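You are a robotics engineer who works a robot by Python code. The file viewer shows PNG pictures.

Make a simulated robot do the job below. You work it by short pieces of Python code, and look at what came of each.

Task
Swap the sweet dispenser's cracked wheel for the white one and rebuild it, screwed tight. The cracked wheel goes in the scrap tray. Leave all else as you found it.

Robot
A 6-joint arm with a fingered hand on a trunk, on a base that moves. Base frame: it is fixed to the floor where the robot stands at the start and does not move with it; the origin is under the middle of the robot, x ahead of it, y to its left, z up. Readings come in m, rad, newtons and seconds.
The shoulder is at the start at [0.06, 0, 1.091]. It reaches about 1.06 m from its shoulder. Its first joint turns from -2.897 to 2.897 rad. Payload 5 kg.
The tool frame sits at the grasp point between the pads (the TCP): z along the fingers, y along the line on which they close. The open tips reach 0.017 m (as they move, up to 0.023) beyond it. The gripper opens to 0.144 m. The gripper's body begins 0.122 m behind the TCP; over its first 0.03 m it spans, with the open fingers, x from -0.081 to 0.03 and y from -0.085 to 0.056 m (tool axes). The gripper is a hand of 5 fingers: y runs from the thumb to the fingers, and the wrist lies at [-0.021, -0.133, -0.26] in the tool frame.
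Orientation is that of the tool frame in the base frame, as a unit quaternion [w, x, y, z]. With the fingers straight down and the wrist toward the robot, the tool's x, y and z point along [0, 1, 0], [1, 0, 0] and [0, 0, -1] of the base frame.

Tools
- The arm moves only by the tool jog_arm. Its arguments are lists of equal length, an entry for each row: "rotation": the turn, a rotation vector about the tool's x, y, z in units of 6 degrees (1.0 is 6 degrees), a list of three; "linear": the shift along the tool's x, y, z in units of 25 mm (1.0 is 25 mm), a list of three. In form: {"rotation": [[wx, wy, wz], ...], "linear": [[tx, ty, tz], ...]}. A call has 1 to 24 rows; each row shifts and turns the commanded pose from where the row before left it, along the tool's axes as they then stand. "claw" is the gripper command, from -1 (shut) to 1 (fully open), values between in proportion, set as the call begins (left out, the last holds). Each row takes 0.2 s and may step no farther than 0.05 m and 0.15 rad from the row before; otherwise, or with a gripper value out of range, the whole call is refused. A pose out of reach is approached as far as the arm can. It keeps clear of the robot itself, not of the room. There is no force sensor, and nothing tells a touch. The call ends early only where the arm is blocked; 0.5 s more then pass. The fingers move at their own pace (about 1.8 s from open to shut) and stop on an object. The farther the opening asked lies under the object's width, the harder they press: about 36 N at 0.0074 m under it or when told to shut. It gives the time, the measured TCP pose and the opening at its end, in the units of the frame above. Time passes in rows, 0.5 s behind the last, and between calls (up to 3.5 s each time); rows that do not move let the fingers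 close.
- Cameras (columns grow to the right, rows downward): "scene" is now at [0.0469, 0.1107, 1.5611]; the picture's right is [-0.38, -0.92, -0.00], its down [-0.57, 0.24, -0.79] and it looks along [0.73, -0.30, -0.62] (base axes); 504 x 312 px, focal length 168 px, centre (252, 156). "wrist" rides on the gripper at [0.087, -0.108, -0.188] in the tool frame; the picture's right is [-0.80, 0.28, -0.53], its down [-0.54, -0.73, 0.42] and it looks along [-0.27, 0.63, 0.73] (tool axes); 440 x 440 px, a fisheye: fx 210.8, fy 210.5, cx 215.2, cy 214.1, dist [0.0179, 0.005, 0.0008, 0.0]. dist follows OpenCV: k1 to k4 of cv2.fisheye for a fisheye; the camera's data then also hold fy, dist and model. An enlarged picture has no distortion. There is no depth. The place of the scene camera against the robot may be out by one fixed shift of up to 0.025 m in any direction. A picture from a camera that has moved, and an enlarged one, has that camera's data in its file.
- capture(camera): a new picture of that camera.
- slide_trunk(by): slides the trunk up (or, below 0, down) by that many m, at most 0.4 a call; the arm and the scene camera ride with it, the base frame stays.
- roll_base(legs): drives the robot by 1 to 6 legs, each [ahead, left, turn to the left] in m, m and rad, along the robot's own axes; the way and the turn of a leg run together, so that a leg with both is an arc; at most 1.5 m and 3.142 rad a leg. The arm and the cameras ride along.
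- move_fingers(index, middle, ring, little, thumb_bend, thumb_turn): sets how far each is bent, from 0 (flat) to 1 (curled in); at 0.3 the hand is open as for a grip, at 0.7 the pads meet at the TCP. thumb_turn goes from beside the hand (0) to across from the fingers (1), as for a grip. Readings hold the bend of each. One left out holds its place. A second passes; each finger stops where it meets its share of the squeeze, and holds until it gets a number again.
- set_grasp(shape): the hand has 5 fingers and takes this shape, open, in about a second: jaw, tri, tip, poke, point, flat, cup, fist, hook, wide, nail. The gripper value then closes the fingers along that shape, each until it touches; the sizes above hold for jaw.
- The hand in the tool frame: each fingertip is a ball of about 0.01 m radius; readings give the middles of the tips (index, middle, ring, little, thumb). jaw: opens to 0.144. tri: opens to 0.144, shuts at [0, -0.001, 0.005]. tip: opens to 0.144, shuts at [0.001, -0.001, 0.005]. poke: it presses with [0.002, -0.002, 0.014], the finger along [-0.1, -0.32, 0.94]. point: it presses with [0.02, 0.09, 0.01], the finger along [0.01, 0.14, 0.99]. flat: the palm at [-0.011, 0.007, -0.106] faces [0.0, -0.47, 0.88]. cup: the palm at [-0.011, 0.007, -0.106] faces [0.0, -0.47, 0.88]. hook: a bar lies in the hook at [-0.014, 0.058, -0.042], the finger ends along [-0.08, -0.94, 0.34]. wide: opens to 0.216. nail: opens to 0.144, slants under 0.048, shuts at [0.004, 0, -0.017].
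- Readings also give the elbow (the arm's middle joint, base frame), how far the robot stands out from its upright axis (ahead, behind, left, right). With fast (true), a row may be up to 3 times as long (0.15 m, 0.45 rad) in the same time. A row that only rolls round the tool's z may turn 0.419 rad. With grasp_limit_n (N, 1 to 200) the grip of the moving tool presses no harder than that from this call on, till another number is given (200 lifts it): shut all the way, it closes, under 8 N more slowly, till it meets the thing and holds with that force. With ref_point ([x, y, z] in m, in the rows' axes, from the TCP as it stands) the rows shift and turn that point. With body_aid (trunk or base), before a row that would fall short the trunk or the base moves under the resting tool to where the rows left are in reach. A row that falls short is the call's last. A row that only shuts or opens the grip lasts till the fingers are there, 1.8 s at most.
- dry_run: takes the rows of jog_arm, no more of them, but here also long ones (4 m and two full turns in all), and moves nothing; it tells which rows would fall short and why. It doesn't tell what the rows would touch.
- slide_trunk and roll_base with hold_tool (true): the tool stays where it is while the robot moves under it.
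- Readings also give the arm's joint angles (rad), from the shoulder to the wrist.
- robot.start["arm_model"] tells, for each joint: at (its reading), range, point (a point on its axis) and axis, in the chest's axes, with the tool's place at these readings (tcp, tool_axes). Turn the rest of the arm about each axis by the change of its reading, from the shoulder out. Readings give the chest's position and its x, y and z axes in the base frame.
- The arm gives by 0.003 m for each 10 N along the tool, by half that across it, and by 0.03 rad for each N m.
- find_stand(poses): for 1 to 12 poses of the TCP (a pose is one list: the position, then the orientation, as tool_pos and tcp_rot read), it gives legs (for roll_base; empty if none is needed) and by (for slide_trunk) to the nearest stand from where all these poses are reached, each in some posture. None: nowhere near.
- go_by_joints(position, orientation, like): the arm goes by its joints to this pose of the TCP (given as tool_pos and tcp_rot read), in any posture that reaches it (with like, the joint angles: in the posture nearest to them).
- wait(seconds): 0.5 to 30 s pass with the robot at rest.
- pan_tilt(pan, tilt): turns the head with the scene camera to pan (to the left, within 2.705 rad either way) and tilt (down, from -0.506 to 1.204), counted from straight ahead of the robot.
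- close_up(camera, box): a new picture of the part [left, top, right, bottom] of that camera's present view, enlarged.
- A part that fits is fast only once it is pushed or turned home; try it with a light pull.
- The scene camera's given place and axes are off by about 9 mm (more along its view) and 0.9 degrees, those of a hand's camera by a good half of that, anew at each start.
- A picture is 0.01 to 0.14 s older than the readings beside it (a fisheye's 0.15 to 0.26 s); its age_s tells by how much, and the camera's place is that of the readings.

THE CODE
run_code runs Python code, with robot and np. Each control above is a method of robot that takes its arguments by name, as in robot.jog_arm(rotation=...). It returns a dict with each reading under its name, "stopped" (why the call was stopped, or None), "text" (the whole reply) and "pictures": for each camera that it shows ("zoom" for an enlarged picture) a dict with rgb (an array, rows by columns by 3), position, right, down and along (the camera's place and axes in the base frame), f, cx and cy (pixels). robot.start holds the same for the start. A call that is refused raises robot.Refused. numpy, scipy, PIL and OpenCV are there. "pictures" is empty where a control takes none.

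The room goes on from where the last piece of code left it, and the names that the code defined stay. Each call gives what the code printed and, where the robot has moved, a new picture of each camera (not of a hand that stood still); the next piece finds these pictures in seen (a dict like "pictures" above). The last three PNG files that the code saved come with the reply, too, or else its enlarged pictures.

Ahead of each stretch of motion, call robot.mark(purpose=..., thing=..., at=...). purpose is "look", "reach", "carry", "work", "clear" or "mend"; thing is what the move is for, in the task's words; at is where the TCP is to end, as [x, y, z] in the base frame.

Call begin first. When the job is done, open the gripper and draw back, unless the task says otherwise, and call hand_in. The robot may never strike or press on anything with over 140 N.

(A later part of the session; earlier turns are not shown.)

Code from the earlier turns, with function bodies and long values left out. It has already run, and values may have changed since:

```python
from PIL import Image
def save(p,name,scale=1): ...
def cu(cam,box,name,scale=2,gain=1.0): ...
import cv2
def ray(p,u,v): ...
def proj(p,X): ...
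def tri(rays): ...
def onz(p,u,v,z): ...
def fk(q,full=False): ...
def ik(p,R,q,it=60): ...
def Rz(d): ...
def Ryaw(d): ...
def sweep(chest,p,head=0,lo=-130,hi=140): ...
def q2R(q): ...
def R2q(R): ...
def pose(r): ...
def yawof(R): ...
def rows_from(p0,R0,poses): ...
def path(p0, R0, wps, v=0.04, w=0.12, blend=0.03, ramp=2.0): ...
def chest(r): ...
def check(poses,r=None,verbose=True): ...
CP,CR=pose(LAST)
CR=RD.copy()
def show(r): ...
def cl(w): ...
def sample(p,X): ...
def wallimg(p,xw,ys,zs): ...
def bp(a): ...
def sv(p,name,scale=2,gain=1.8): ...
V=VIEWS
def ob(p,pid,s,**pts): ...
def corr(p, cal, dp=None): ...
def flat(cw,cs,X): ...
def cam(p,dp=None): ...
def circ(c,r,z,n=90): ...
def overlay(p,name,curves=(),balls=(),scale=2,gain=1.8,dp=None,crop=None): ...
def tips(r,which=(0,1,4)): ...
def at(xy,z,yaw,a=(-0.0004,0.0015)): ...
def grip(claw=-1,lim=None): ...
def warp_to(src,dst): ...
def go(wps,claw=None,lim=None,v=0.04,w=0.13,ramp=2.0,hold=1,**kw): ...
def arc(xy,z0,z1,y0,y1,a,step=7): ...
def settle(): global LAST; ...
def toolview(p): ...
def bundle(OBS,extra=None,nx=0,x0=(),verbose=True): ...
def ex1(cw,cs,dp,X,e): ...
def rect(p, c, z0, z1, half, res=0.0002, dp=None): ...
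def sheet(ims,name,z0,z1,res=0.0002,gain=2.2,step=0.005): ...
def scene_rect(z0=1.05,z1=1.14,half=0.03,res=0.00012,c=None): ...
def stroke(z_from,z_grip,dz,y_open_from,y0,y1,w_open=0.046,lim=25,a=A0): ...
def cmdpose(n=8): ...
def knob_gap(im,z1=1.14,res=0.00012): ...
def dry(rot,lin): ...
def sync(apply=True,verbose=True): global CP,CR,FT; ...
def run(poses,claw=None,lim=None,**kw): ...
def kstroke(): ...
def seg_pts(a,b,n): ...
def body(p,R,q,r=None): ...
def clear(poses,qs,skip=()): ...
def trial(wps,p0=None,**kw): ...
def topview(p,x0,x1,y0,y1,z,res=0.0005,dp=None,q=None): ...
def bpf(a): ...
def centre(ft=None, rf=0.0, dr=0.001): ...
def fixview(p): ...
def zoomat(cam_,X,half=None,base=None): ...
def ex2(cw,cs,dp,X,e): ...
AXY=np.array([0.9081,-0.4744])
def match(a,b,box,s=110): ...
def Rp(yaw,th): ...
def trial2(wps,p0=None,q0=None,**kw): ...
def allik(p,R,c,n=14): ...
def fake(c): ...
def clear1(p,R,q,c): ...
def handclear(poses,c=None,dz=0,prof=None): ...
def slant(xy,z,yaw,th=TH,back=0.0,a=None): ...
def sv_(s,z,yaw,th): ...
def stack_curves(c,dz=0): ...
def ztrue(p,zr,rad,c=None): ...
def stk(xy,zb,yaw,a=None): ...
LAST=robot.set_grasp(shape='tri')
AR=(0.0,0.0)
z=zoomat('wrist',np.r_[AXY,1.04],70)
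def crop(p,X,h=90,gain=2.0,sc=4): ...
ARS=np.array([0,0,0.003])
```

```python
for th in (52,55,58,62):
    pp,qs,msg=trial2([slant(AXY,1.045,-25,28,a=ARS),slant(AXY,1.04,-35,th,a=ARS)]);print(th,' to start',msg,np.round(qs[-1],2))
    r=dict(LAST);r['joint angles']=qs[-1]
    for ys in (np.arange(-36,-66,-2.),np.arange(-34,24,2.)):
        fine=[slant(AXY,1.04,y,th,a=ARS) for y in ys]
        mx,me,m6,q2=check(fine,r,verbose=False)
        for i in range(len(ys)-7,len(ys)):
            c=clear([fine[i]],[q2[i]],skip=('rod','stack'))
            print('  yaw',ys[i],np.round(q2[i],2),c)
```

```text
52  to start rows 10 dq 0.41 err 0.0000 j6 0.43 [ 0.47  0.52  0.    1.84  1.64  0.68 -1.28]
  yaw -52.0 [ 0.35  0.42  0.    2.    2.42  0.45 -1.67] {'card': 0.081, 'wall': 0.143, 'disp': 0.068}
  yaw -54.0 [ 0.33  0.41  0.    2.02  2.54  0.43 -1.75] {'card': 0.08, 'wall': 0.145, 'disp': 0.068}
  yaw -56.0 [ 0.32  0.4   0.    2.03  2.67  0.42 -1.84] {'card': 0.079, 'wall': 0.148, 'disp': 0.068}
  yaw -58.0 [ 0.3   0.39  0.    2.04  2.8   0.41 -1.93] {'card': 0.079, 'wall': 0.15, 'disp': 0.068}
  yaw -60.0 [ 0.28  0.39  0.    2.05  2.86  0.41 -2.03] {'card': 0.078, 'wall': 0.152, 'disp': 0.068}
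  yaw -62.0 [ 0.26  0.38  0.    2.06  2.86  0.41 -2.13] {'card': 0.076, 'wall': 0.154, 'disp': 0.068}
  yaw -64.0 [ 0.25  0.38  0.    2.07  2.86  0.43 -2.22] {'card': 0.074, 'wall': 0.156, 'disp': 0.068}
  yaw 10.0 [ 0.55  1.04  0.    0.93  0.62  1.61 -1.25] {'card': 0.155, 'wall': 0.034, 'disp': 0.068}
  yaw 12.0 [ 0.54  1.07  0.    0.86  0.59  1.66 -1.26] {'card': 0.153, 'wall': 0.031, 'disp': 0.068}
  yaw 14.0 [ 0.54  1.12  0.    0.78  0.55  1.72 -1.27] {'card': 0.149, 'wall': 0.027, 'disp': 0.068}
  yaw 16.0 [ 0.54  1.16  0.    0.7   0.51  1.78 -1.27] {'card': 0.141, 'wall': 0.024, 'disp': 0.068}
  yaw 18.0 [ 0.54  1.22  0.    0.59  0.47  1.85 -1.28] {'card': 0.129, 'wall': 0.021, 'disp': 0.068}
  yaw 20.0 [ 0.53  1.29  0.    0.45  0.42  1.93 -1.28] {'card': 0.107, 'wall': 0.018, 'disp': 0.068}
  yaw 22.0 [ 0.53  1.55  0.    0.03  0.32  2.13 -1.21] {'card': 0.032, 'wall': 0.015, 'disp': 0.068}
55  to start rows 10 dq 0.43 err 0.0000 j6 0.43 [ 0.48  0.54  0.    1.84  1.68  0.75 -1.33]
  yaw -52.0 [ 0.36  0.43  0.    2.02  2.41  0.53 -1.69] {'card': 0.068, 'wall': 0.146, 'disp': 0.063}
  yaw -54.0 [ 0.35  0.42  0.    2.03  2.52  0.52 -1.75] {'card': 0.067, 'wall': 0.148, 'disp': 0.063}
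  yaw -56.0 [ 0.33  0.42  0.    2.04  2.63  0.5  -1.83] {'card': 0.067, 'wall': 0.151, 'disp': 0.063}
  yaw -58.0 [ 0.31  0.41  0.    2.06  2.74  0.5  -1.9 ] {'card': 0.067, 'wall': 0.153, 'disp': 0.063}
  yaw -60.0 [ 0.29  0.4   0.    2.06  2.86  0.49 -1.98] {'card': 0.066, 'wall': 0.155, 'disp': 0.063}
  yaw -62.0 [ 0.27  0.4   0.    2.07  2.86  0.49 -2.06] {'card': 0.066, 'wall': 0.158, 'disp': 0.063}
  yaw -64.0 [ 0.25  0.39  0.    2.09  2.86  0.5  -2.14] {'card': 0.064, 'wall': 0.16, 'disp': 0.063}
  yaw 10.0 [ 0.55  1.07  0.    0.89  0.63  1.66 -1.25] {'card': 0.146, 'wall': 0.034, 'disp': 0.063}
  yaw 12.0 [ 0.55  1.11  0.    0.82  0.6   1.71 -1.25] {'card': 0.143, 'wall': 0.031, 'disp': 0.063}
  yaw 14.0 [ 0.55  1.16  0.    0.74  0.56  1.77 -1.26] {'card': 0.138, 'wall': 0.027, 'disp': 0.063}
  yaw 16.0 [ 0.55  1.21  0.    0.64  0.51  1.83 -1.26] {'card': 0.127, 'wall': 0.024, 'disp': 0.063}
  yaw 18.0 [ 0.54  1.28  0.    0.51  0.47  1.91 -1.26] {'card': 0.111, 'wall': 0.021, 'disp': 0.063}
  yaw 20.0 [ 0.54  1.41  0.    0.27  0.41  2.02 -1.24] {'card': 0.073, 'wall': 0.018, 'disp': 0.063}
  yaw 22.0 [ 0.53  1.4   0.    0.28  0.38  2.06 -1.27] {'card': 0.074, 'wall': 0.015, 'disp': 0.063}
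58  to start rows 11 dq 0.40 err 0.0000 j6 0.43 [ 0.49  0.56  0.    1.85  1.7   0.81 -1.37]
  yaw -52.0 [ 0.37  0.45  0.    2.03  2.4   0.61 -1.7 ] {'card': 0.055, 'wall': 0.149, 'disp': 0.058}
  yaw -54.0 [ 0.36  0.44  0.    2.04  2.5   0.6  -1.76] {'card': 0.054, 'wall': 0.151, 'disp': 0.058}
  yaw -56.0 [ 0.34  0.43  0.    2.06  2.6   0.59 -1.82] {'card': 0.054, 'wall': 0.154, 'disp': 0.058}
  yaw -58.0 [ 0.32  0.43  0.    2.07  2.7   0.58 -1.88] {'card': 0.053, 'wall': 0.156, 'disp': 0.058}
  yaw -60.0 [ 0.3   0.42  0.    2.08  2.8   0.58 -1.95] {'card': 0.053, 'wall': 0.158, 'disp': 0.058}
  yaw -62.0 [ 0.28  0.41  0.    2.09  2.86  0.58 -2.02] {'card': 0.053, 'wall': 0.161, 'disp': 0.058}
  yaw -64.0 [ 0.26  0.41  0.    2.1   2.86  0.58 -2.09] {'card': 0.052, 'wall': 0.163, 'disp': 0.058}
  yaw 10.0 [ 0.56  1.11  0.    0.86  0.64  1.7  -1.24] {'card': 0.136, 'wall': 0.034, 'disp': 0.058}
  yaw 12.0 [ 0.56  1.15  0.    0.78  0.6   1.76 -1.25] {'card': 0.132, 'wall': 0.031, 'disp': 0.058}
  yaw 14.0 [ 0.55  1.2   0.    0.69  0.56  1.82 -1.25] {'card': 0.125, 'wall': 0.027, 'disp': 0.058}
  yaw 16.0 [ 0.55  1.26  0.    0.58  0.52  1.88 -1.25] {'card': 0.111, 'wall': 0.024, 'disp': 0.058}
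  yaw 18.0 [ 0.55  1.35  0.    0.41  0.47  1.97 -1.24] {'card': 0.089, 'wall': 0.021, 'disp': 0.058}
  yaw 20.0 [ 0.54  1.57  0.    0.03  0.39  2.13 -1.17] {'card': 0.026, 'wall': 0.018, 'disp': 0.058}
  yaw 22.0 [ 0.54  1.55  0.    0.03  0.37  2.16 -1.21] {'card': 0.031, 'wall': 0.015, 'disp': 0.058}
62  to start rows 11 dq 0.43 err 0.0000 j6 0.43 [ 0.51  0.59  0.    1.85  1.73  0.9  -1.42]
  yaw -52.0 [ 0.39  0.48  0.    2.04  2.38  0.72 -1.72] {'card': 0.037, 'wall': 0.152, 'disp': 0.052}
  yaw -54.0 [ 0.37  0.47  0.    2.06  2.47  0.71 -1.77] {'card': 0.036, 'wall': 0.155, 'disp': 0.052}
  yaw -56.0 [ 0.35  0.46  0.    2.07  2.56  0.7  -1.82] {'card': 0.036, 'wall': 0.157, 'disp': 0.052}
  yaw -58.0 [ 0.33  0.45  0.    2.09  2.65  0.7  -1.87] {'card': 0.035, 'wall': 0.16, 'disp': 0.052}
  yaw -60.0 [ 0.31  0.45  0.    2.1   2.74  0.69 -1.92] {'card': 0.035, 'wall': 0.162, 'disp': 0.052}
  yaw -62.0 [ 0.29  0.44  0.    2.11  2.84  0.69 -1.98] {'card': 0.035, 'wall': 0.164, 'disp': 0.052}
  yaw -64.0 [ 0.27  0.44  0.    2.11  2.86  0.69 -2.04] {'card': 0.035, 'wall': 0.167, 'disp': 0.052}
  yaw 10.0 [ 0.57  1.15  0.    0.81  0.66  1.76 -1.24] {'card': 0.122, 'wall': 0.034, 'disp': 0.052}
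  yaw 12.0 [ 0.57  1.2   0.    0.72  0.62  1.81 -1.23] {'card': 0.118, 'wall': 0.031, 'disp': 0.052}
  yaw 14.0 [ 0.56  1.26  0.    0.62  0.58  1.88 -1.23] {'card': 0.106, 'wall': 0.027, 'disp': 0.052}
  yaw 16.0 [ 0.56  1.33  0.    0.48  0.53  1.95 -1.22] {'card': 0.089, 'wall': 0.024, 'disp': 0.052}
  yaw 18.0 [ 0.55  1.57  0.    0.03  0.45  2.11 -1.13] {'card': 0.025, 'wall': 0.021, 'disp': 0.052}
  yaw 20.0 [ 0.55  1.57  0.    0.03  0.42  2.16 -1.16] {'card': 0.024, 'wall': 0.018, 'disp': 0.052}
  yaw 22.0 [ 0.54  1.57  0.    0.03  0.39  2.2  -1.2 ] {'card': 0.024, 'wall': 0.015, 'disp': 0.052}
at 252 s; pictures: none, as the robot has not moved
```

```python
TR=55;ZS=1.036;YA,YB=-56,12
def rs(yaw,z=ZS,xy=None,a=None,back=0): return slant(AXY if xy is None else xy,z,yaw,TR,back=back,a=ARS if a is None else a)
def rarc(z0,z1,y0,y1,xy=None,a=None,step=6):
    n=max(1,int(np.ceil(abs(y1-y0)/step)))
    return [rs(y0+(y1-y0)*i/n,z0+(z1-z0)*i/n,xy,a) for i in range(1,n+1)]
robot.mark(purpose='mend',thing='centre rod',at=list(rs(YA)[0]))
grip(cl(0.05))
wps=[slant(AXY,1.046,-32,14,a=ARS),slant(AXY,1.043,-27,28,a=ARS),slant(AXY,1.04,-30,44,a=ARS),slant(AXY,1.038,-40,53,a=ARS),rs(-48),rs(YA)]
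r=go(wps,w=0.13,hold=0)
print(FT[[0,1,4]])
W=settle()
z=zoomat('wrist',np.r_[AXY,1.02],70);V['rod_g5']=z
def rodcurves(c=None,dz=0):
    c=AXY if c is None else c
    return [circ(c,0.003,1.105+dz,16),circ(c,0.007,1.062+dz,30),circ(c,0.012,0.992+dz,40),circ(c,0.012,0.976+dz,40)]
overlay(z,'a.png',rodcurves(),scale=2)
```

```text
t 253.5 pos [ 0.9076 -0.4748  1.0536] yaw -39.9 tilt 0.11 w 0.0495 err mm [-0.7 -0.5  0.4] rot err deg [-0.07  0.11  0.07] stopped None
  sync: shift mm [-0.04  0.04  0.02] turn deg [-0. -0. -0.] rms 0.25 ->  [ 0.9083 -0.4743  1.0532] yaw -40.02 reading-start mm [-0.7 -0.5  0.4]
rows 12 max dq 0.48 err 0.0000 min|j6| 0.40 end q [ 0.3243  0.4201  0.      2.0541  2.642   0.5201 -1.8484]
t 256.5 pos [ 0.9053 -0.4778  1.0389] yaw -56.3 tilt 55.01 w 0.0495 err mm [-0.8 -2.   1.2] rot err deg [ 0.02  0.   -0.31] stopped None
  sync: shift mm [-0.11 -0.08 -0.08] turn deg [-0.    0.01  0.  ] rms 0.27 ->  [ 0.9059 -0.4759  1.0376] yaw -56.00 reading-start mm [-0.6 -1.9  1.3]
[[ 0.012   0.035   0.006 ]
 [-0.0121  0.0351  0.0061]
 [-0.0001 -0.036   0.0039]]
at 257 s; pictures: scene, wrist, a.png
```

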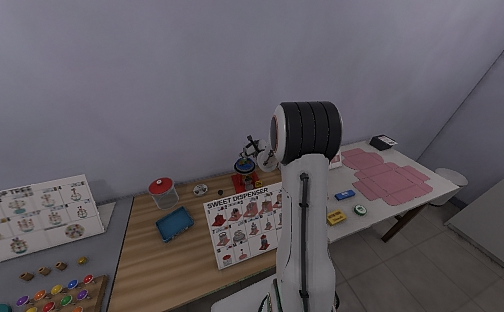

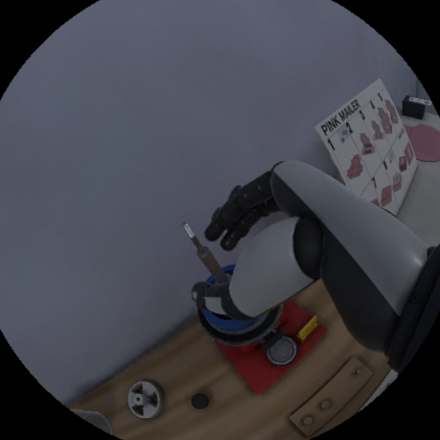

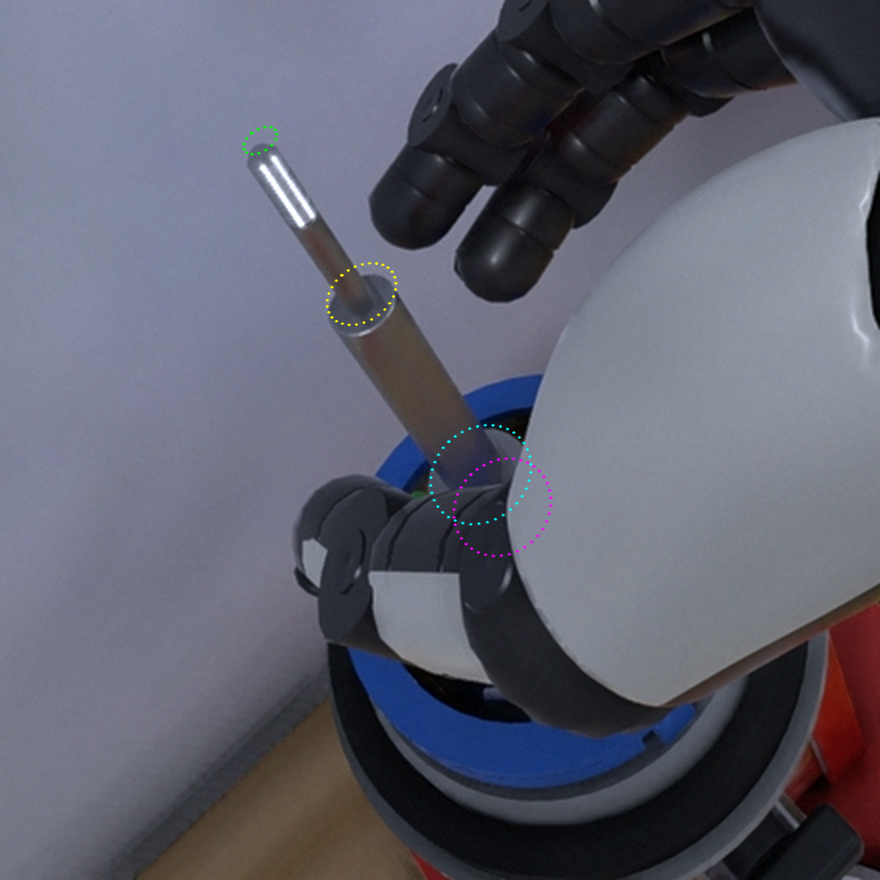

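```python
robot.mark(purpose='work',thing='centre rod',at=list(rs(YA+18)[0]))
r=grip(-1,32);W=settle();sync();print(FT[[0,1,4]],LAST['width'])
V['rod_g6']=zoomat('wrist',np.r_[AXY,1.03],50)
p,im1=scene_rect(0.94,1.12,0.04,0.0002);V['rod_s6']=p
r=go(rarc(ZS,ZS,YA,YA+18),w=0.1,hold=0);W=settle();sync();print(FT[[0,1,4]],LAST['width'])
V['rod_g7']=zoomat('wrist',np.r_[AXY,1.03],50)
p,im2=scene_rect(0.94,1.12,0.04,0.0002);V['rod_s7']=p
sheet([rect(V['rod_s2'],AXY,0.94,1.12,0.04),im1,im2],'b.png',0.94,1.12,0.0002)
sv({'rgb':np.hstack([V['rod_g6']['rgb'],V['rod_g7']['rgb']])},'a.png',1.8)
```

```text
t 259.3 pos [ 0.9069 -0.4756  1.0383] yaw -56.1 tilt 54.96 w 0.0043 err mm [1.  0.3 0.7] rot err deg [ 0.14  0.14 -0.1 ] stopped None
  sync: shift mm [ 0.01  0.17 -0.01] turn deg [-0. -0.  0.] rms 0.26 ->  [ 0.906  -0.4757  1.0376] yaw -56.00 reading-start mm [0.9 0.1 0.7]
  sync: shift mm [ 0.03 -0.1   0.03] turn deg [-0.    0.01  0.  ] rms 0.27 ->  [ 0.906  -0.4758  1.0377] yaw -55.99 reading-start mm [1.  0.3 1. ]
[[ 0.012   0.0099  0.0059]
 [-0.0131  0.012   0.005 ]
 [-0.0002 -0.015   0.0039]] 0.0041
rows 5 max dq 0.24 err 0.0000 min|j6| 0.53 end q [ 0.4633  0.5208  0.      1.8851  1.7977  0.7044 -1.3861]
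t 261.2 pos [ 0.9072 -0.4771  1.0375] yaw -38.0 tilt 54.94 w 0.0034 err mm [ 0.6 -0.8 -0.2] rot err deg [-0.06  0.02 -0.04] stopped None
  sync: shift mm [-0.02 -0.08  0.18] turn deg [-0.03 -0.01 -0.02] rms 0.26 ->  [ 0.9066 -0.4764  1.0379] yaw -38.02 reading-start mm [ 0.6 -0.7 -0.4]
  sync: shift mm [ 0.11  0.06 -0.03] turn deg [ 0.01 -0.    0.  ] rms 0.23 ->  [ 0.9067 -0.4764  1.0379] yaw -38.01 reading-start mm [ 0.5 -0.2  0.1]
[[ 0.0117  0.0088  0.006 ]
 [-0.013   0.0101  0.0039]
 [ 0.0019 -0.0158  0.0039]] 0.0041
at 262 s; pictures: scene, wrist, b.png, a.png
```

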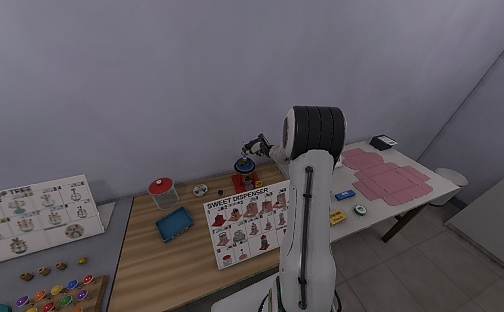

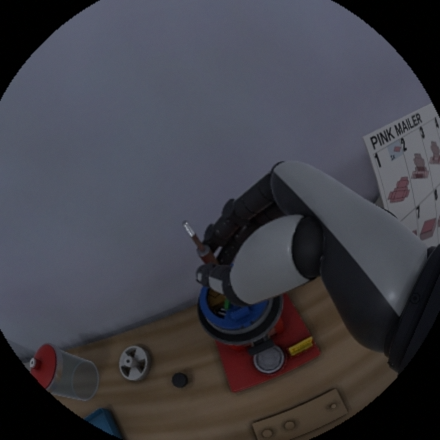

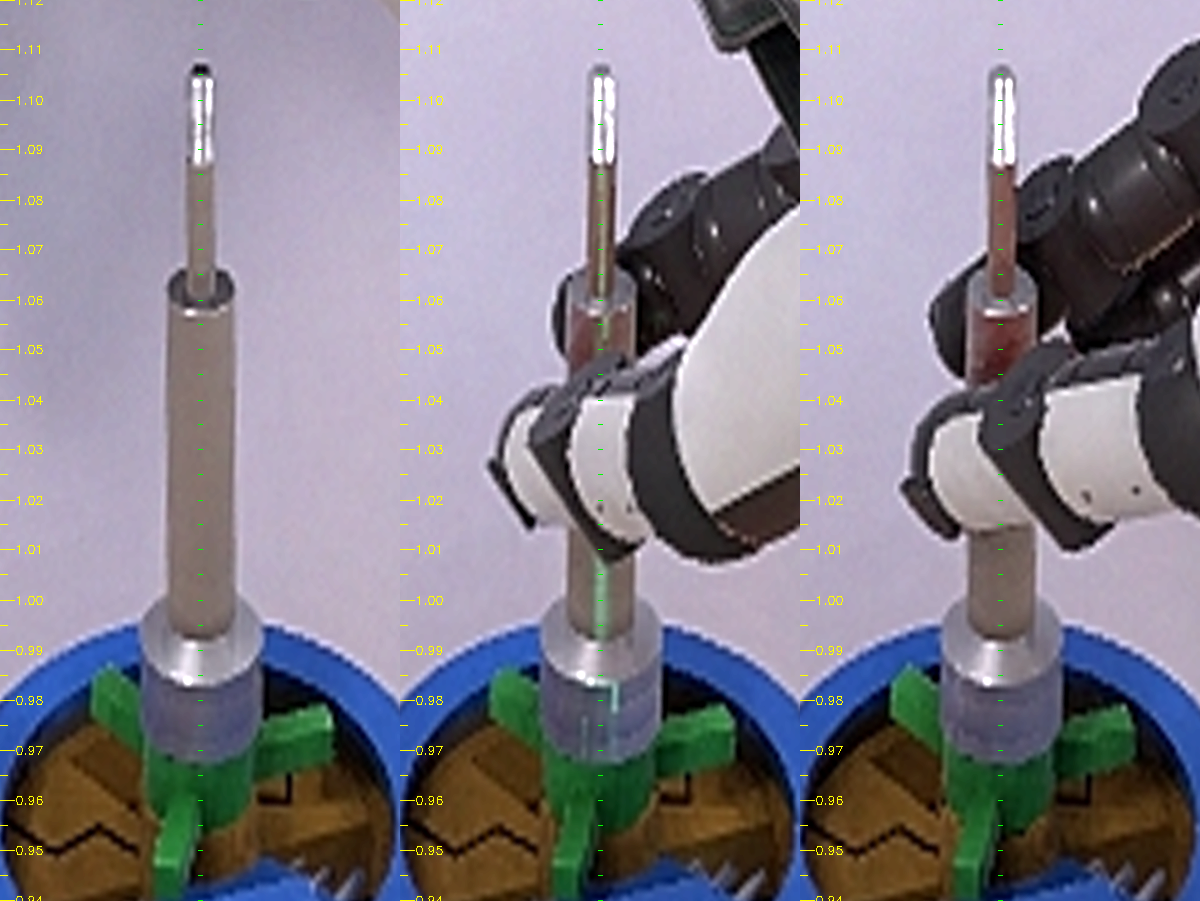

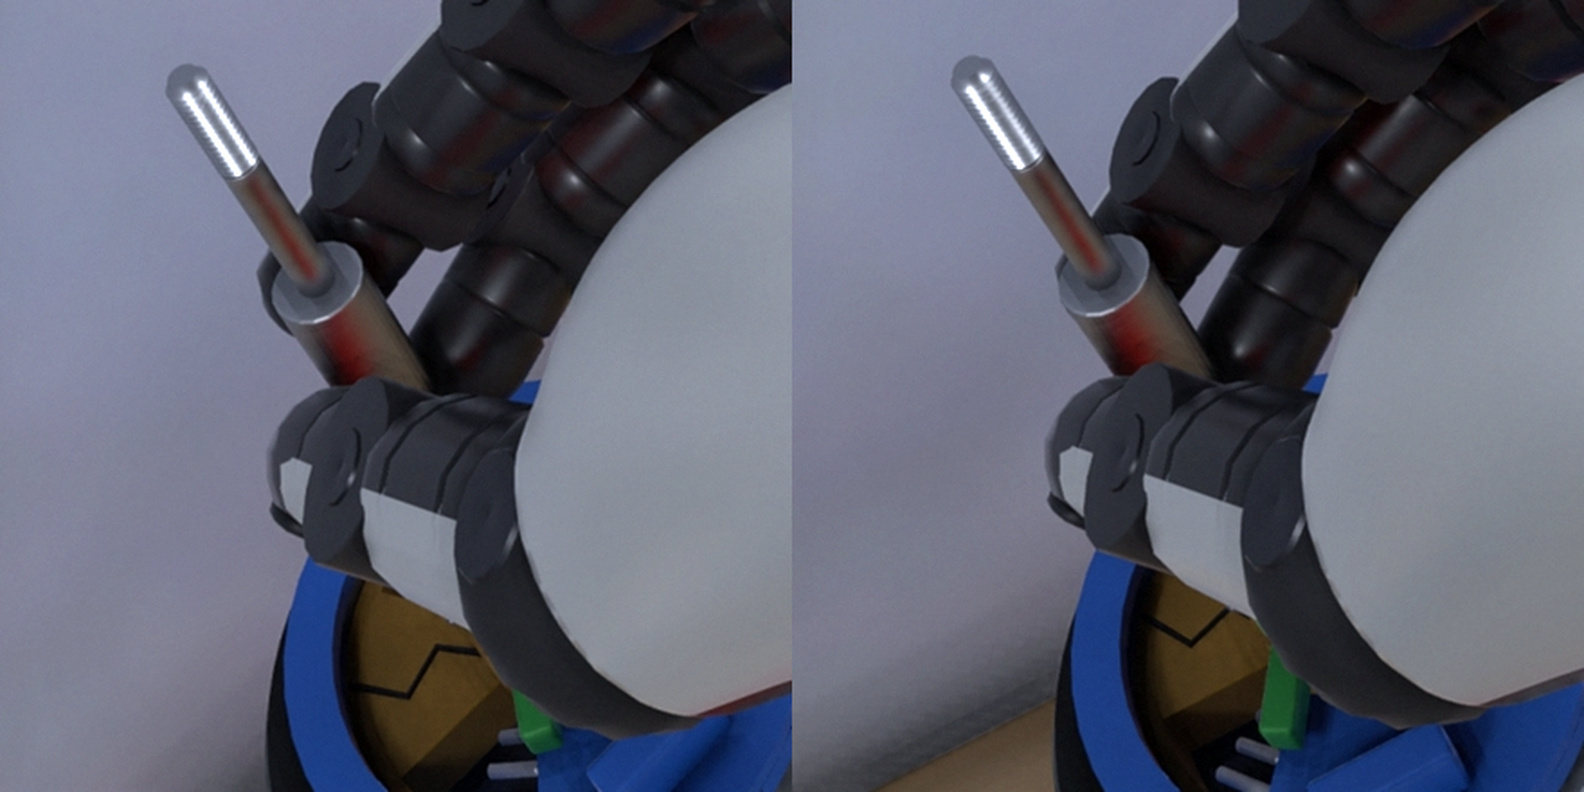

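```python
robot.mark(purpose='work',thing='centre rod',at=list(rs(YB)[0]))
r=go(rarc(ZS,ZS+0.0005,YA+18,YB),w=0.13,hold=0);W=settle();sync();print(FT[[0,1,4]],LAST['width'])
V['rod_g8']=zoomat('wrist',np.r_[AXY,1.03],50)
p,im3=scene_rect(0.94,1.12,0.04,0.0002);V['rod_s8']=p
sheet([rect(V[k],AXY,0.95,1.0,0.02,0.00008) for k in('rod_s6','rod_s7','rod_s8')],'b.png',0.95,1.0,0.00008)
sv(V['rod_g8'],'a.png',1.8)
```

```text
rows 8 max dq 0.22 err 0.0000 min|j6| 0.76 end q [ 0.5513  1.1028  0.      0.8432  0.6015  1.7009 -1.2627]
t 263.7 pos [ 0.9087 -0.4756  1.0379] yaw 12.1 tilt 54.32 w 0.0036 err mm [ 0.1  1.2 -0.3] rot err deg [-0.64 -0.3   0.05] stopped None
  sync: shift mm [-0.15  0.12  0.04] turn deg [-0.    0.01 -0.01] rms 0.26 ->  [ 0.9085 -0.4767  1.0383] yaw 11.99 reading-start mm [ 0.2  1.1 -0.4]
  sync: shift mm [-0. -0. -0.] turn deg [-0.  0. -0.] rms 0.26 ->  [ 0.9085 -0.4767  1.0383] yaw 11.99 reading-start mm [ 0.3  1.1 -0.4]
[[ 0.012   0.01    0.0061]
 [-0.0129  0.012   0.005 ]
 [ 0.0011 -0.0151  0.004 ]] 0.0036
at 264 s; pictures: scene, wrist, b.png, a.png
```

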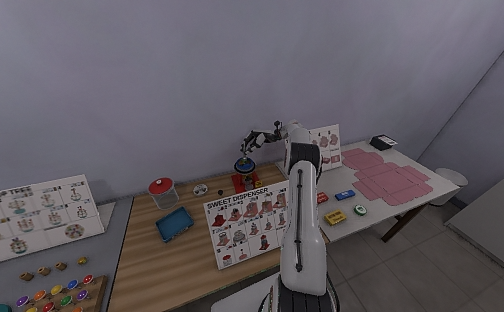

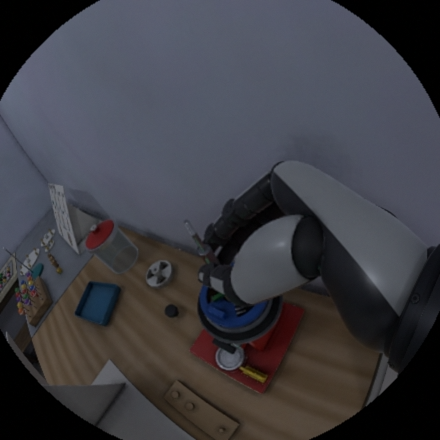

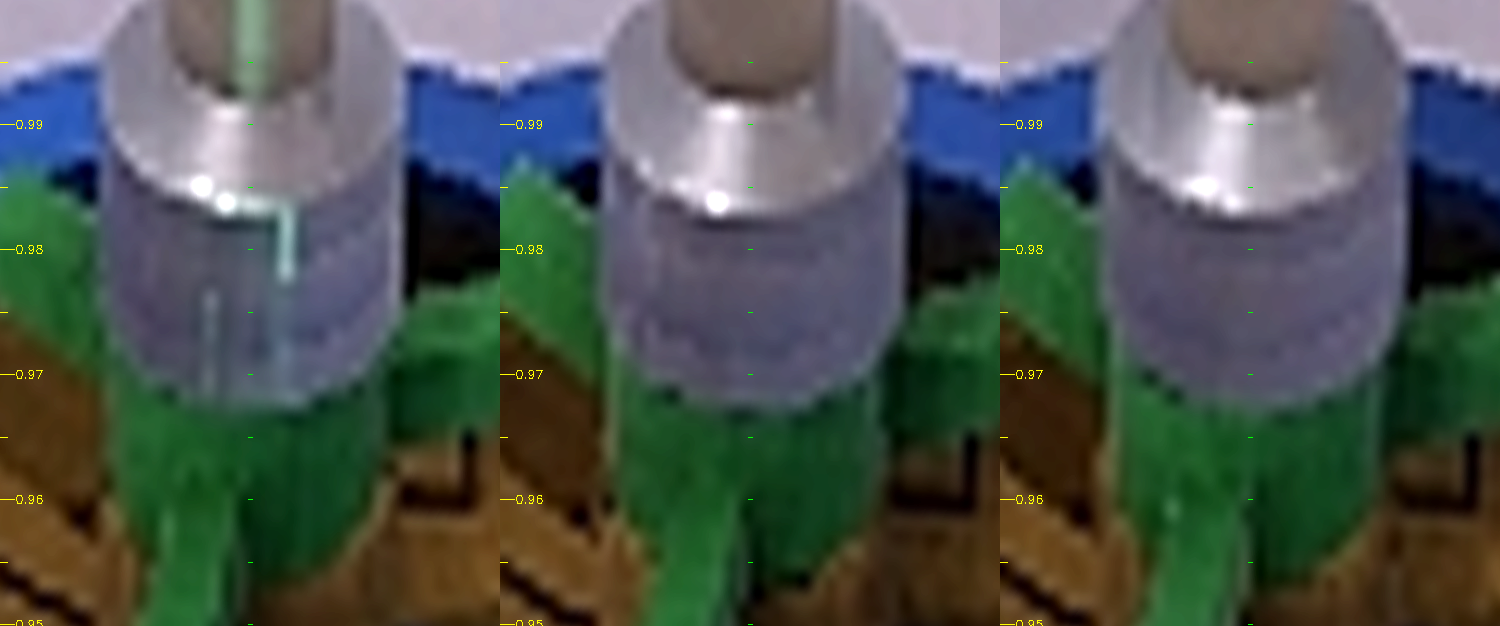

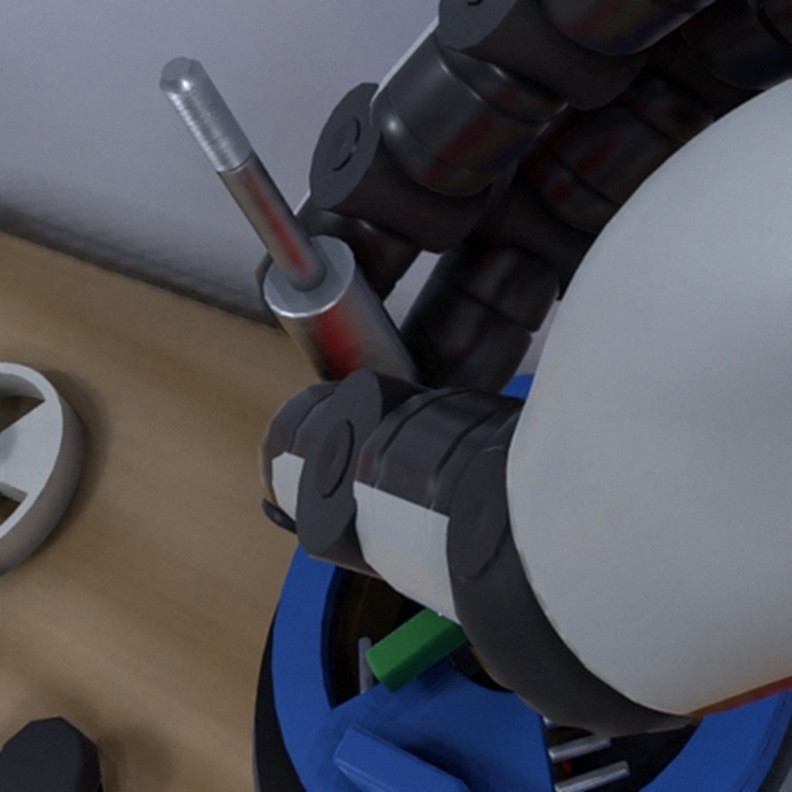

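```python
import io,contextlib
def quiet(f,*a,**k):
    b=io.StringIO()
    with contextlib.redirect_stdout(b): r=f(*a,**k)
    return r
def seq(wps,claw,lim=None,pre=1,post=0,**kw):
    pp=[(CP.copy(),CR.copy())]*pre+path(CP,CR,wps,**kw);pp=pp+[pp[-1]]*post
    mx,me,m6,_=check(pp,verbose=False);assert me<1e-3 and mx<0.6,('path',mx,me)
    r=quiet(run,pp,claw,lim)
    e=(pose(r)[0]-CP)*1000
    print('   t %.1f w %.4f err mm'%(r['t'],r['width']),np.round(e,1),'tips',np.round(FT[[0,1,4],:2].ravel()*1000,1),r['stopped'])
    assert not r['stopped']
    return r
def rstroke(zg,dz,y0=YA,y1=YB,lim=22):
    z_now=(CP+CR@ARS)[2]
    seq(rarc(z_now,zg,y1,y0),cl(0.03),w=0.14)
    return seq(rarc(zg,zg+dz,y0,y1),-1,lim,pre=3,w=0.14)
def shift(a,b,rng=60):
    # vertical and sideways shift of patch a inside the larger patch b (pixels)
    g=lambda x:cv2.GaussianBlur(x.astype(np.float32),(0,0),1.5)
    m=cv2.matchTemplate(g(b),g(a),cv2.TM_CCOEFF_NORMED);_,mv,_,(x,y)=cv2.minMaxLoc(m)
    f=lambda l,c,r:0.5*(l-r)/(l-2*c+r)
    dy=f(m[y-1,x],m[y,x],m[y+1,x]) if 0<y<m.shape[0]-1 else 0;dx=f(m[y,x-1],m[y,x],m[y,x+1]) if 0<x<m.shape[1]-1 else 0
    return x+dx,y+dy,mv
def rodz(p,ref=None):
    ref=V['rod_s6'] if ref is None else ref;res=0.0001
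    x,y,m=shift(rect(ref,AXY,0.978,1.002,0.013,res),rect(p,AXY,0.972,1.022,0.018,res))
    x2,y2,m2=shift(rect(ref,AXY,0.942,0.962,0.036,res),rect(p,AXY,0.939,0.965,0.039,res))
    return 'rod up %.2f side %.2f (%.2f); base up %.2f side %.2f (%.2f)'%((200-y)*0.1,(x-50)*0.1,m,(30-y2)*0.1,(x2-30)*0.1,m2),(200-y)*0.1-(30-y2)*0.1
print(rodz(V['rod_s8']),rodz(V['rod_s2']))
NR=1
robot.mark(purpose='work',thing='centre rod',at=list(rs(YB)[0]))
for i in range(4):
    rstroke(ZS,0.001);NR+=1
    p,_=scene_rect(0.94,1.12,0.04,0.0002);V['rod_n%d'%NR]=p;print(NR,rodz(p))
sheet([rect(V[k],AXY,0.94,1.12,0.04) for k in('rod_s8','rod_n%d'%NR)],'b.png',0.94,1.12,0.0002)
```

```text
('rod up 0.07 side 0.22 (0.90); base up -0.11 side 0.08 (0.93)', np.float32(0.18140182)) ('rod up 0.01 side -0.01 (0.89); base up 0.06 side 0.01 (0.91)', np.float32(-0.05283203))
   t 267.9 w 0.0323 err mm [ 0.6 -1.7 -0.1] tips [ 12.   24.8 -12.2  25.2  -0.  -27. ] None
   t 271.8 w 0.0089 err mm [ 0.9 -0.4 -0.9] tips [ 12.   10.9 -13.1  12.9   0.  -15.1] None
2 ('rod up 0.44 side 0.05 (0.90); base up 0.06 side -0.01 (0.96)', np.float32(0.37794092))
   t 275.5 w 0.0301 err mm [ 0.3 -0.4 -0.3] tips [ 11.8  24.9 -11.8  25.   -0.  -26.2] None
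   t 279.4 w 0.0087 err mm [ 0.8 -0.4 -1.3] tips [ 11.8  11.1 -11.7  11.7   0.  -16. ] None
3 ('rod up 0.43 side 0.15 (0.88); base up -0.01 side 0.07 (0.92)', np.float32(0.44023266))
   t 283.1 w 0.0291 err mm [ 0.6 -0.8 -0.2] tips [ 12.2  25.1 -11.8  25.1  -0.2 -26.1] None
   t 286.9 w 0.0048 err mm [-0.5 -0.1 -1.3] tips [ 12.   11.  -12.9  12.9  -0.  -15. ] None
4 ('rod up 0.80 side 0.10 (0.88); base up -0.02 side 0.09 (0.95)', np.float32(0.82518107))
   t 290.7 w 0.0296 err mm [-0.2 -1.9 -1.5] tips [ 11.9  24.9 -13.2  25.1  -0.  -27. ] None
   t 294.8 w 0.0071 err mm [-0.1  0.7 -0.8] tips [ 12.1   9.9 -12.9  12.8   0.1 -15. ] None
5 ('rod up 0.91 side 0.18 (0.89); base up -0.15 side 0.07 (0.94)', np.float32(1.0571295))
at 295 s; pictures: scene, wrist, b.png
```

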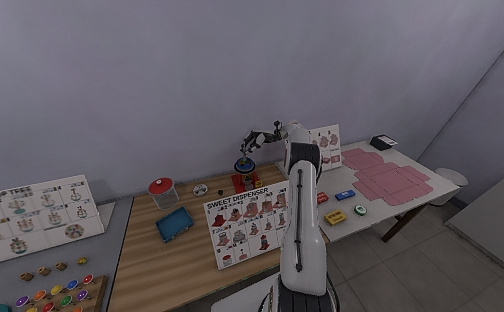

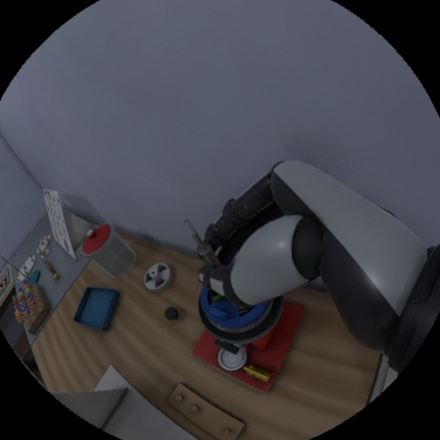

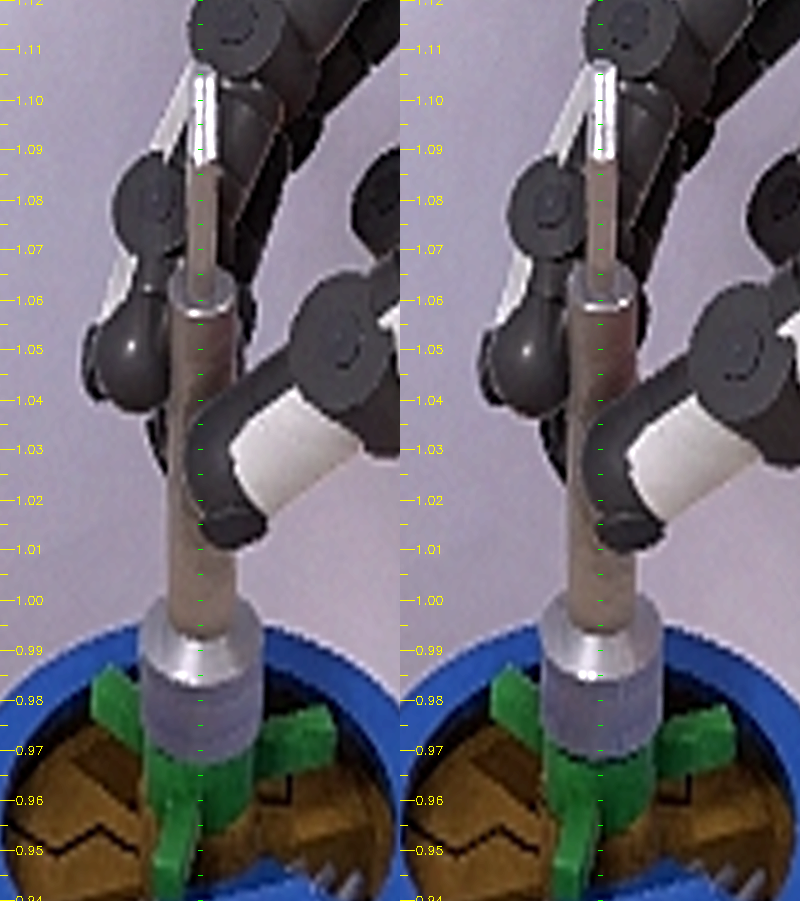

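```python
H=[1.06]
def unscrew(nmax):
    global NR
    while NR<nmax:
        rstroke(ZS+0.0002*(NR-5),0.0025);NR+=1
        p,_=scene_rect(0.94,1.12,0.04,0.0002);V['rod_n%d'%NR]=p;m,h=rodz(p);print(NR,m,'net %.2f expected %.2f'%(h,NR*0.19));H.append(h)
        if abs(h-NR*0.19)>0.7: print('jump');break
unscrew(15)
sheet([rect(V[k],AXY,0.94,1.12,0.04) for k in('rod_s8','rod_n%d'%NR)],'b.png',0.94,1.12,0.0002)
```

```text
t 298.3 w 0.0320 err mm [-0.7 -1.  -1.9] tips [ 12.   24.9 -13.2  25.1   0.  -25.9] None
   t 302.3 w 0.0088 err mm [ 0.1 -0.  -3.5] tips [ 11.9  11.9 -13.1  12.8   0.1 -15. ] None
6 rod up 1.14 side 0.19 (0.88); base up -0.10 side 0.07 (0.92) net 1.24 expected 1.14
   t 305.9 w 0.0315 err mm [-0.5 -0.1 -0.7] tips [ 12.2  25.1 -12.2  24.8   0.  -26. ] None
   t 309.8 w 0.0080 err mm [ 1.   0.9 -2.9] tips [ 13.1   9.9 -13.1  12.1   0.1 -15. ] None
7 rod up 1.49 side 0.13 (0.89); base up 0.01 side 0.07 (0.96) net 1.47 expected 1.33
   t 313.5 w 0.0283 err mm [-0.5 -0.8  1.2] tips [ 11.9  25.1 -12.2  24.9  -0.  -25.9] None
   t 317.2 w 0.0063 err mm [ 1.  -1.1 -0.9] tips [ 12.1  10.9 -13.1  11.2   0.1 -14.9] None
8 rod up 1.60 side 0.23 (0.87); base up -0.00 side 0.07 (0.92) net 1.60 expected 1.52
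   t 320.7 w 0.0298 err mm [ 0.1  0.5 -1.2] tips [ 11.9  25.1 -11.9  24.9  -0.  -26.2] None
   t 324.9 w 0.0063 err mm [ 1.3  1.3 -3.6] tips [ 11.8  10.  -13.1  13.    0.2 -15. ] None
9 rod up 2.00 side 0.20 (0.84); base up -0.00 side 0.14 (0.96) net 2.01 expected 1.71
   t 328.6 w 0.0305 err mm [ 0.4 -0.6  1.2] tips [ 12.1  25.2 -13.   24.9   0.1 -26.1] None
   t 332.7 w 0.0042 err mm [ 1.2  0.6 -2. ] tips [ 12.1   8.9 -12.1  11.8   0.1 -14.9] None
10 rod up 2.26 side 0.17 (0.87); base up -0.07 side 0.12 (0.95) net 2.33 expected 1.90
   t 336.4 w 0.0303 err mm [ 0.2 -0.2  0.2] tips [ 12.   25.1 -12.9  24.9   0.1 -27.1] None
   t 340.2 w 0.0059 err mm [-0.2 -0.4 -2.2] tips [ 11.7   9.9 -12.3  12.8  -0.  -15. ] None
11 rod up 2.35 side 0.18 (0.87); base up -0.10 side 0.05 (0.93) net 2.45 expected 2.09
   t 343.7 w 0.0307 err mm [-1.9  0.1 -0.9] tips [ 11.8  25.1 -12.1  24.9  -0.  -26. ] None
   t 347.7 w 0.0075 err mm [ 0.5  0.5 -3. ] tips [ 12.9  10.8 -13.   12.9  -0.  -15. ] None
12 rod up 2.59 side 0.20 (0.87); base up -0.02 side 0.16 (0.93) net 2.61 expected 2.28
   t 351.3 w 0.0301 err mm [-0.   0.9  0.7] tips [ 12.   25.1 -11.9  24.9  -0.9 -25.9] None
   t 355.6 w 0.0063 err mm [ 1.6  1.  -2.1] tips [ 11.8  10.  -12.1  12.    0.1 -15.9] None
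13 rod up 2.68 side 0.20 (0.84); base up -0.18 side 0.16 (0.94) net 2.86 expected 2.47
   t 359.3 w 0.0319 err mm [-0.   0.6 -1.2] tips [ 12.1  25.  -12.   25.    0.1 -26.1] None
   t 363.3 w 0.0056 err mm [ 0.6  0.3 -2.5] tips [ 12.9  11.  -12.9  12.   -0.  -15.2] None
14 rod up 2.99 side 0.35 (0.85); base up -0.01 side 0.23 (0.94) net 3.00 expected 2.66
   t 367.0 w 0.0326 err mm [ 0.5 -1.1 -1.1] tips [ 11.7  25.  -12.9  24.9  -0.1 -26.1] None
   t 371.0 w 0.0063 err mm [ 0.9 -0.9 -1.3] tips [ 11.9  10.9 -12.   11.8   0.  -16. ] None
15 rod up 3.23 side 0.27 (0.84); base up -0.13 side 0.17 (0.94) net 3.35 expected 2.85
at 371 s; pictures: scene, wrist, b.png
```

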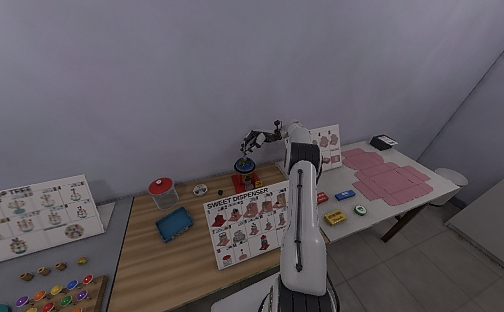

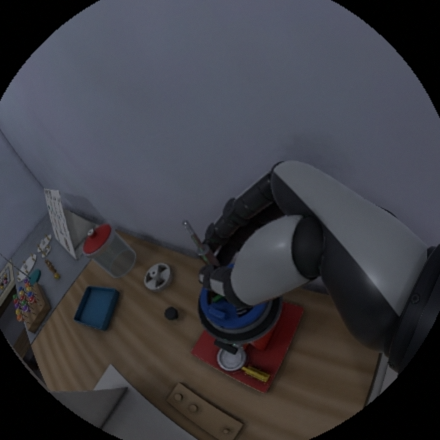

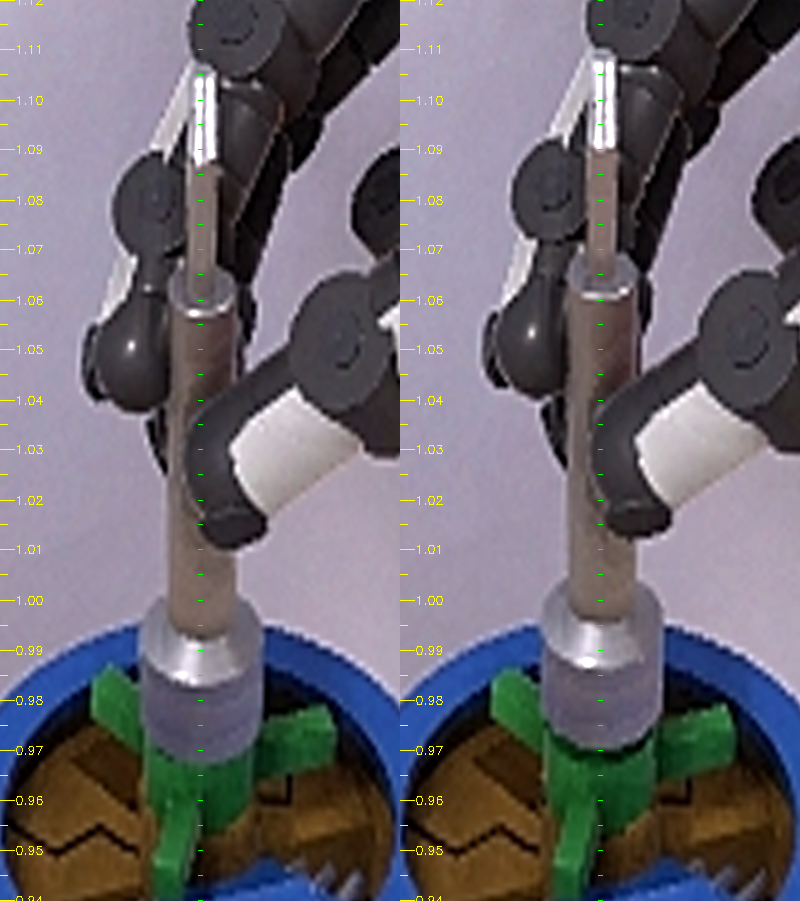

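```python
def unscrew(nmax):
    global NR
    while NR<nmax:
        rstroke(ZS+0.00022*(NR-5),0.0025);NR+=1
        p,_=scene_rect(0.94,1.12,0.04,0.0002);V['rod_n%d'%NR]=p;m,h=rodz(p);print(NR,m,'net %.2f expected %.2f'%(h,NR*0.22));H.append(h)
        if abs(h-NR*0.22)>0.5: print('jump');break
unscrew(24)
sheet([rect(V[k],AXY,0.94,1.12,0.04) for k in('rod_s8','rod_n%d'%NR)],'b.png',0.94,1.12,0.0002)
```

```text
t 374.9 w 0.0294 err mm [0.3 0.5 0.3] tips [ 12.2  25.2 -12.1  24.9  -0.1 -26.1] None
   t 378.5 w 0.0060 err mm [ 0.4  2.3 -1.6] tips [ 12.8   8.7 -12.8  12.8   0.1 -15. ] None
16 rod up 3.53 side 0.25 (0.86); base up -0.08 side 0.12 (0.95) net 3.61 expected 3.52
   t 382.2 w 0.0298 err mm [0.3 0.1 0. ] tips [ 11.9  25.1 -12.2  24.9  -0.  -26. ] None
   t 386.2 w 0.0051 err mm [-0.4  0.5 -2.4] tips [ 11.9  11.  -12.   12.8   1.1 -15.1] None
17 rod up 3.76 side 0.26 (0.87); base up -0.01 side 0.23 (0.95) net 3.77 expected 3.74
   t 390.3 w 0.0296 err mm [-1.1  0.3 -0.2] tips [ 13.1  25.  -12.   25.   -0.1 -26.9] None
   t 394.1 w 0.0053 err mm [ 0.9  0.9 -0.3] tips [ 12.2  11.  -12.8  13.    0.1 -15.2] None
18 rod up 3.89 side 0.28 (0.91); base up -0.07 side 0.09 (0.95) net 3.95 expected 3.96
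   t 397.8 w 0.0303 err mm [ 1.3 -0.8  1.1] tips [ 12.1  25.1 -11.8  25.2   0.  -26.9] None
   t 401.4 w 0.0056 err mm [ 0.3  0.9 -0. ] tips [ 12.2  10.  -12.1  11.9  -0.  -16. ] None
19 rod up 4.10 side 0.28 (0.84); base up -0.13 side 0.12 (0.95) net 4.23 expected 4.18
   t 405.0 w 0.0293 err mm [0.3 0.2 0.1] tips [ 12.1  25.1 -12.   24.9  -0.  -26. ] None
   t 409.0 w 0.0065 err mm [-0.1  0.4 -1.6] tips [ 12.8   9.8 -12.2  12.7   0.1 -14.9] None
20 rod up 4.43 side 0.44 (0.82); base up -0.01 side 0.25 (0.96) net 4.44 expected 4.40
   t 412.6 w 0.0291 err mm [ 1.1  0.4 -0.1] tips [ 12.   25.1 -12.   24.8  -0.2 -25.9] None
   t 416.2 w 0.0056 err mm [ 1.5  2.3 -2.5] tips [ 12.9   8.2 -13.1  13.    0.1 -15.9] None
21 rod up 4.71 side 0.15 (0.84); base up -0.16 side 0.15 (0.94) net 4.88 expected 4.62
   t 419.7 w 0.0315 err mm [-0.8 -1.1  1.1] tips [ 12.2  25.1 -13.1  25.8   0.1 -26. ] None
   t 423.9 w 0.0046 err mm [ 1.2  0.1 -2.5] tips [ 12.    9.9 -12.9  12.   -0.  -15.2] None
22 rod up 5.00 side 0.29 (0.84); base up -0.04 side 0.14 (0.95) net 5.04 expected 4.84
   t 427.6 w 0.0298 err mm [-0.4 -2.2 -0.6] tips [ 12.2  25.2 -13.   25.1  -0.1 -27. ] None
   t 431.7 w 0.0045 err mm [ 0.3 -0.7 -0.7] tips [ 13.1   9.  -12.   11.9  -0.2 -15. ] None
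23 rod up 7.29 side 0.09 (0.80); base up -0.03 side 0.13 (0.92) net 7.32 expected 5.06
jump
at 432 s; pictures: scene, wrist, b.png
```

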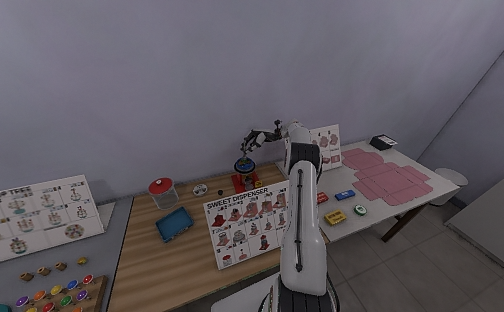

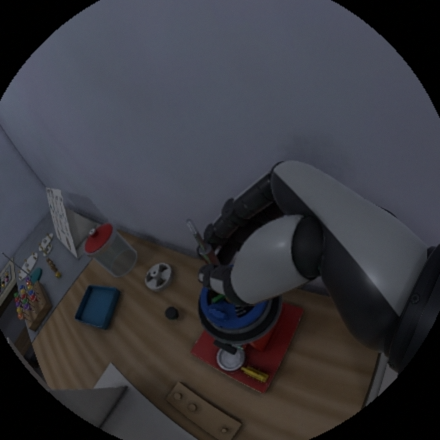

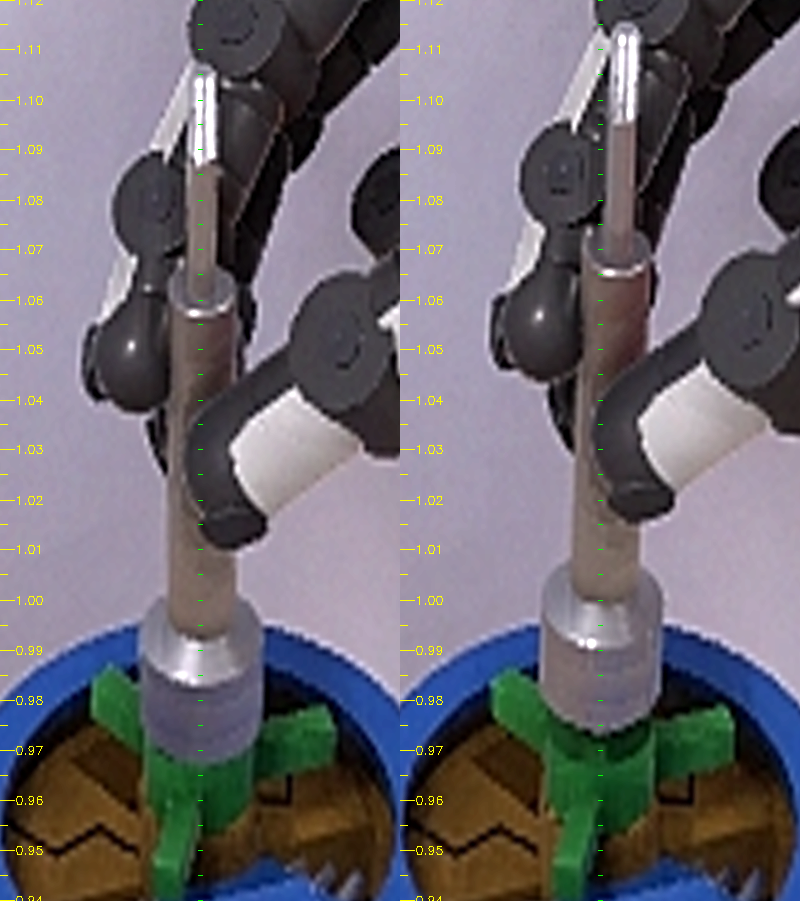

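```python
ROD_FREE=(CP.copy(),CR.copy());print(ROD_FREE[0],(CP+CR@ARS))
V['rod_f']=zoomat('wrist',np.r_[AXY,1.05],50);overlay(V['rod_f'],'a.png',rodcurves(dz=0.0073),scale=2)
s=robot.capture(camera='scene')['pictures']['scene']
z=robot.close_up(camera='scene',box=[100,150,310,280])['pictures']['zoom'];z=dict(z);z['cam']='scene';V['table']=z
im=topview(z,0.35,1.08,-0.7,0.3,0.801,res=0.0008);im=np.clip(im*1.8,0,255).astype(np.uint8).copy()
for x in np.arange(0.4,1.06,0.1):
    cv2.line(im,(0,int((1.08-x)/0.0008)),(im.shape[1],int((1.08-x)/0.0008)),(255,255,0),1);cv2.putText(im,'%.1f'%x,(2,int((1.08-x)/0.0008)-3),0,0.5,(255,255,0),1)
for y in np.arange(-0.6,0.3,0.1):
    cv2.line(im,(int((0.3-y)/0.0008),0),(int((0.3-y)/0.0008),im.shape[0]),(255,255,0),1);cv2.putText(im,'%.1f'%y,(int((0.3-y)/0.0008)+2,14),0,0.5,(255,255,0),1)
Image.fromarray(im).save('b.png')
```

```text
[ 0.9085 -0.4767  1.0436] [ 0.908  -0.4743  1.0418]
at 432 s; pictures: a.png, b.png
```

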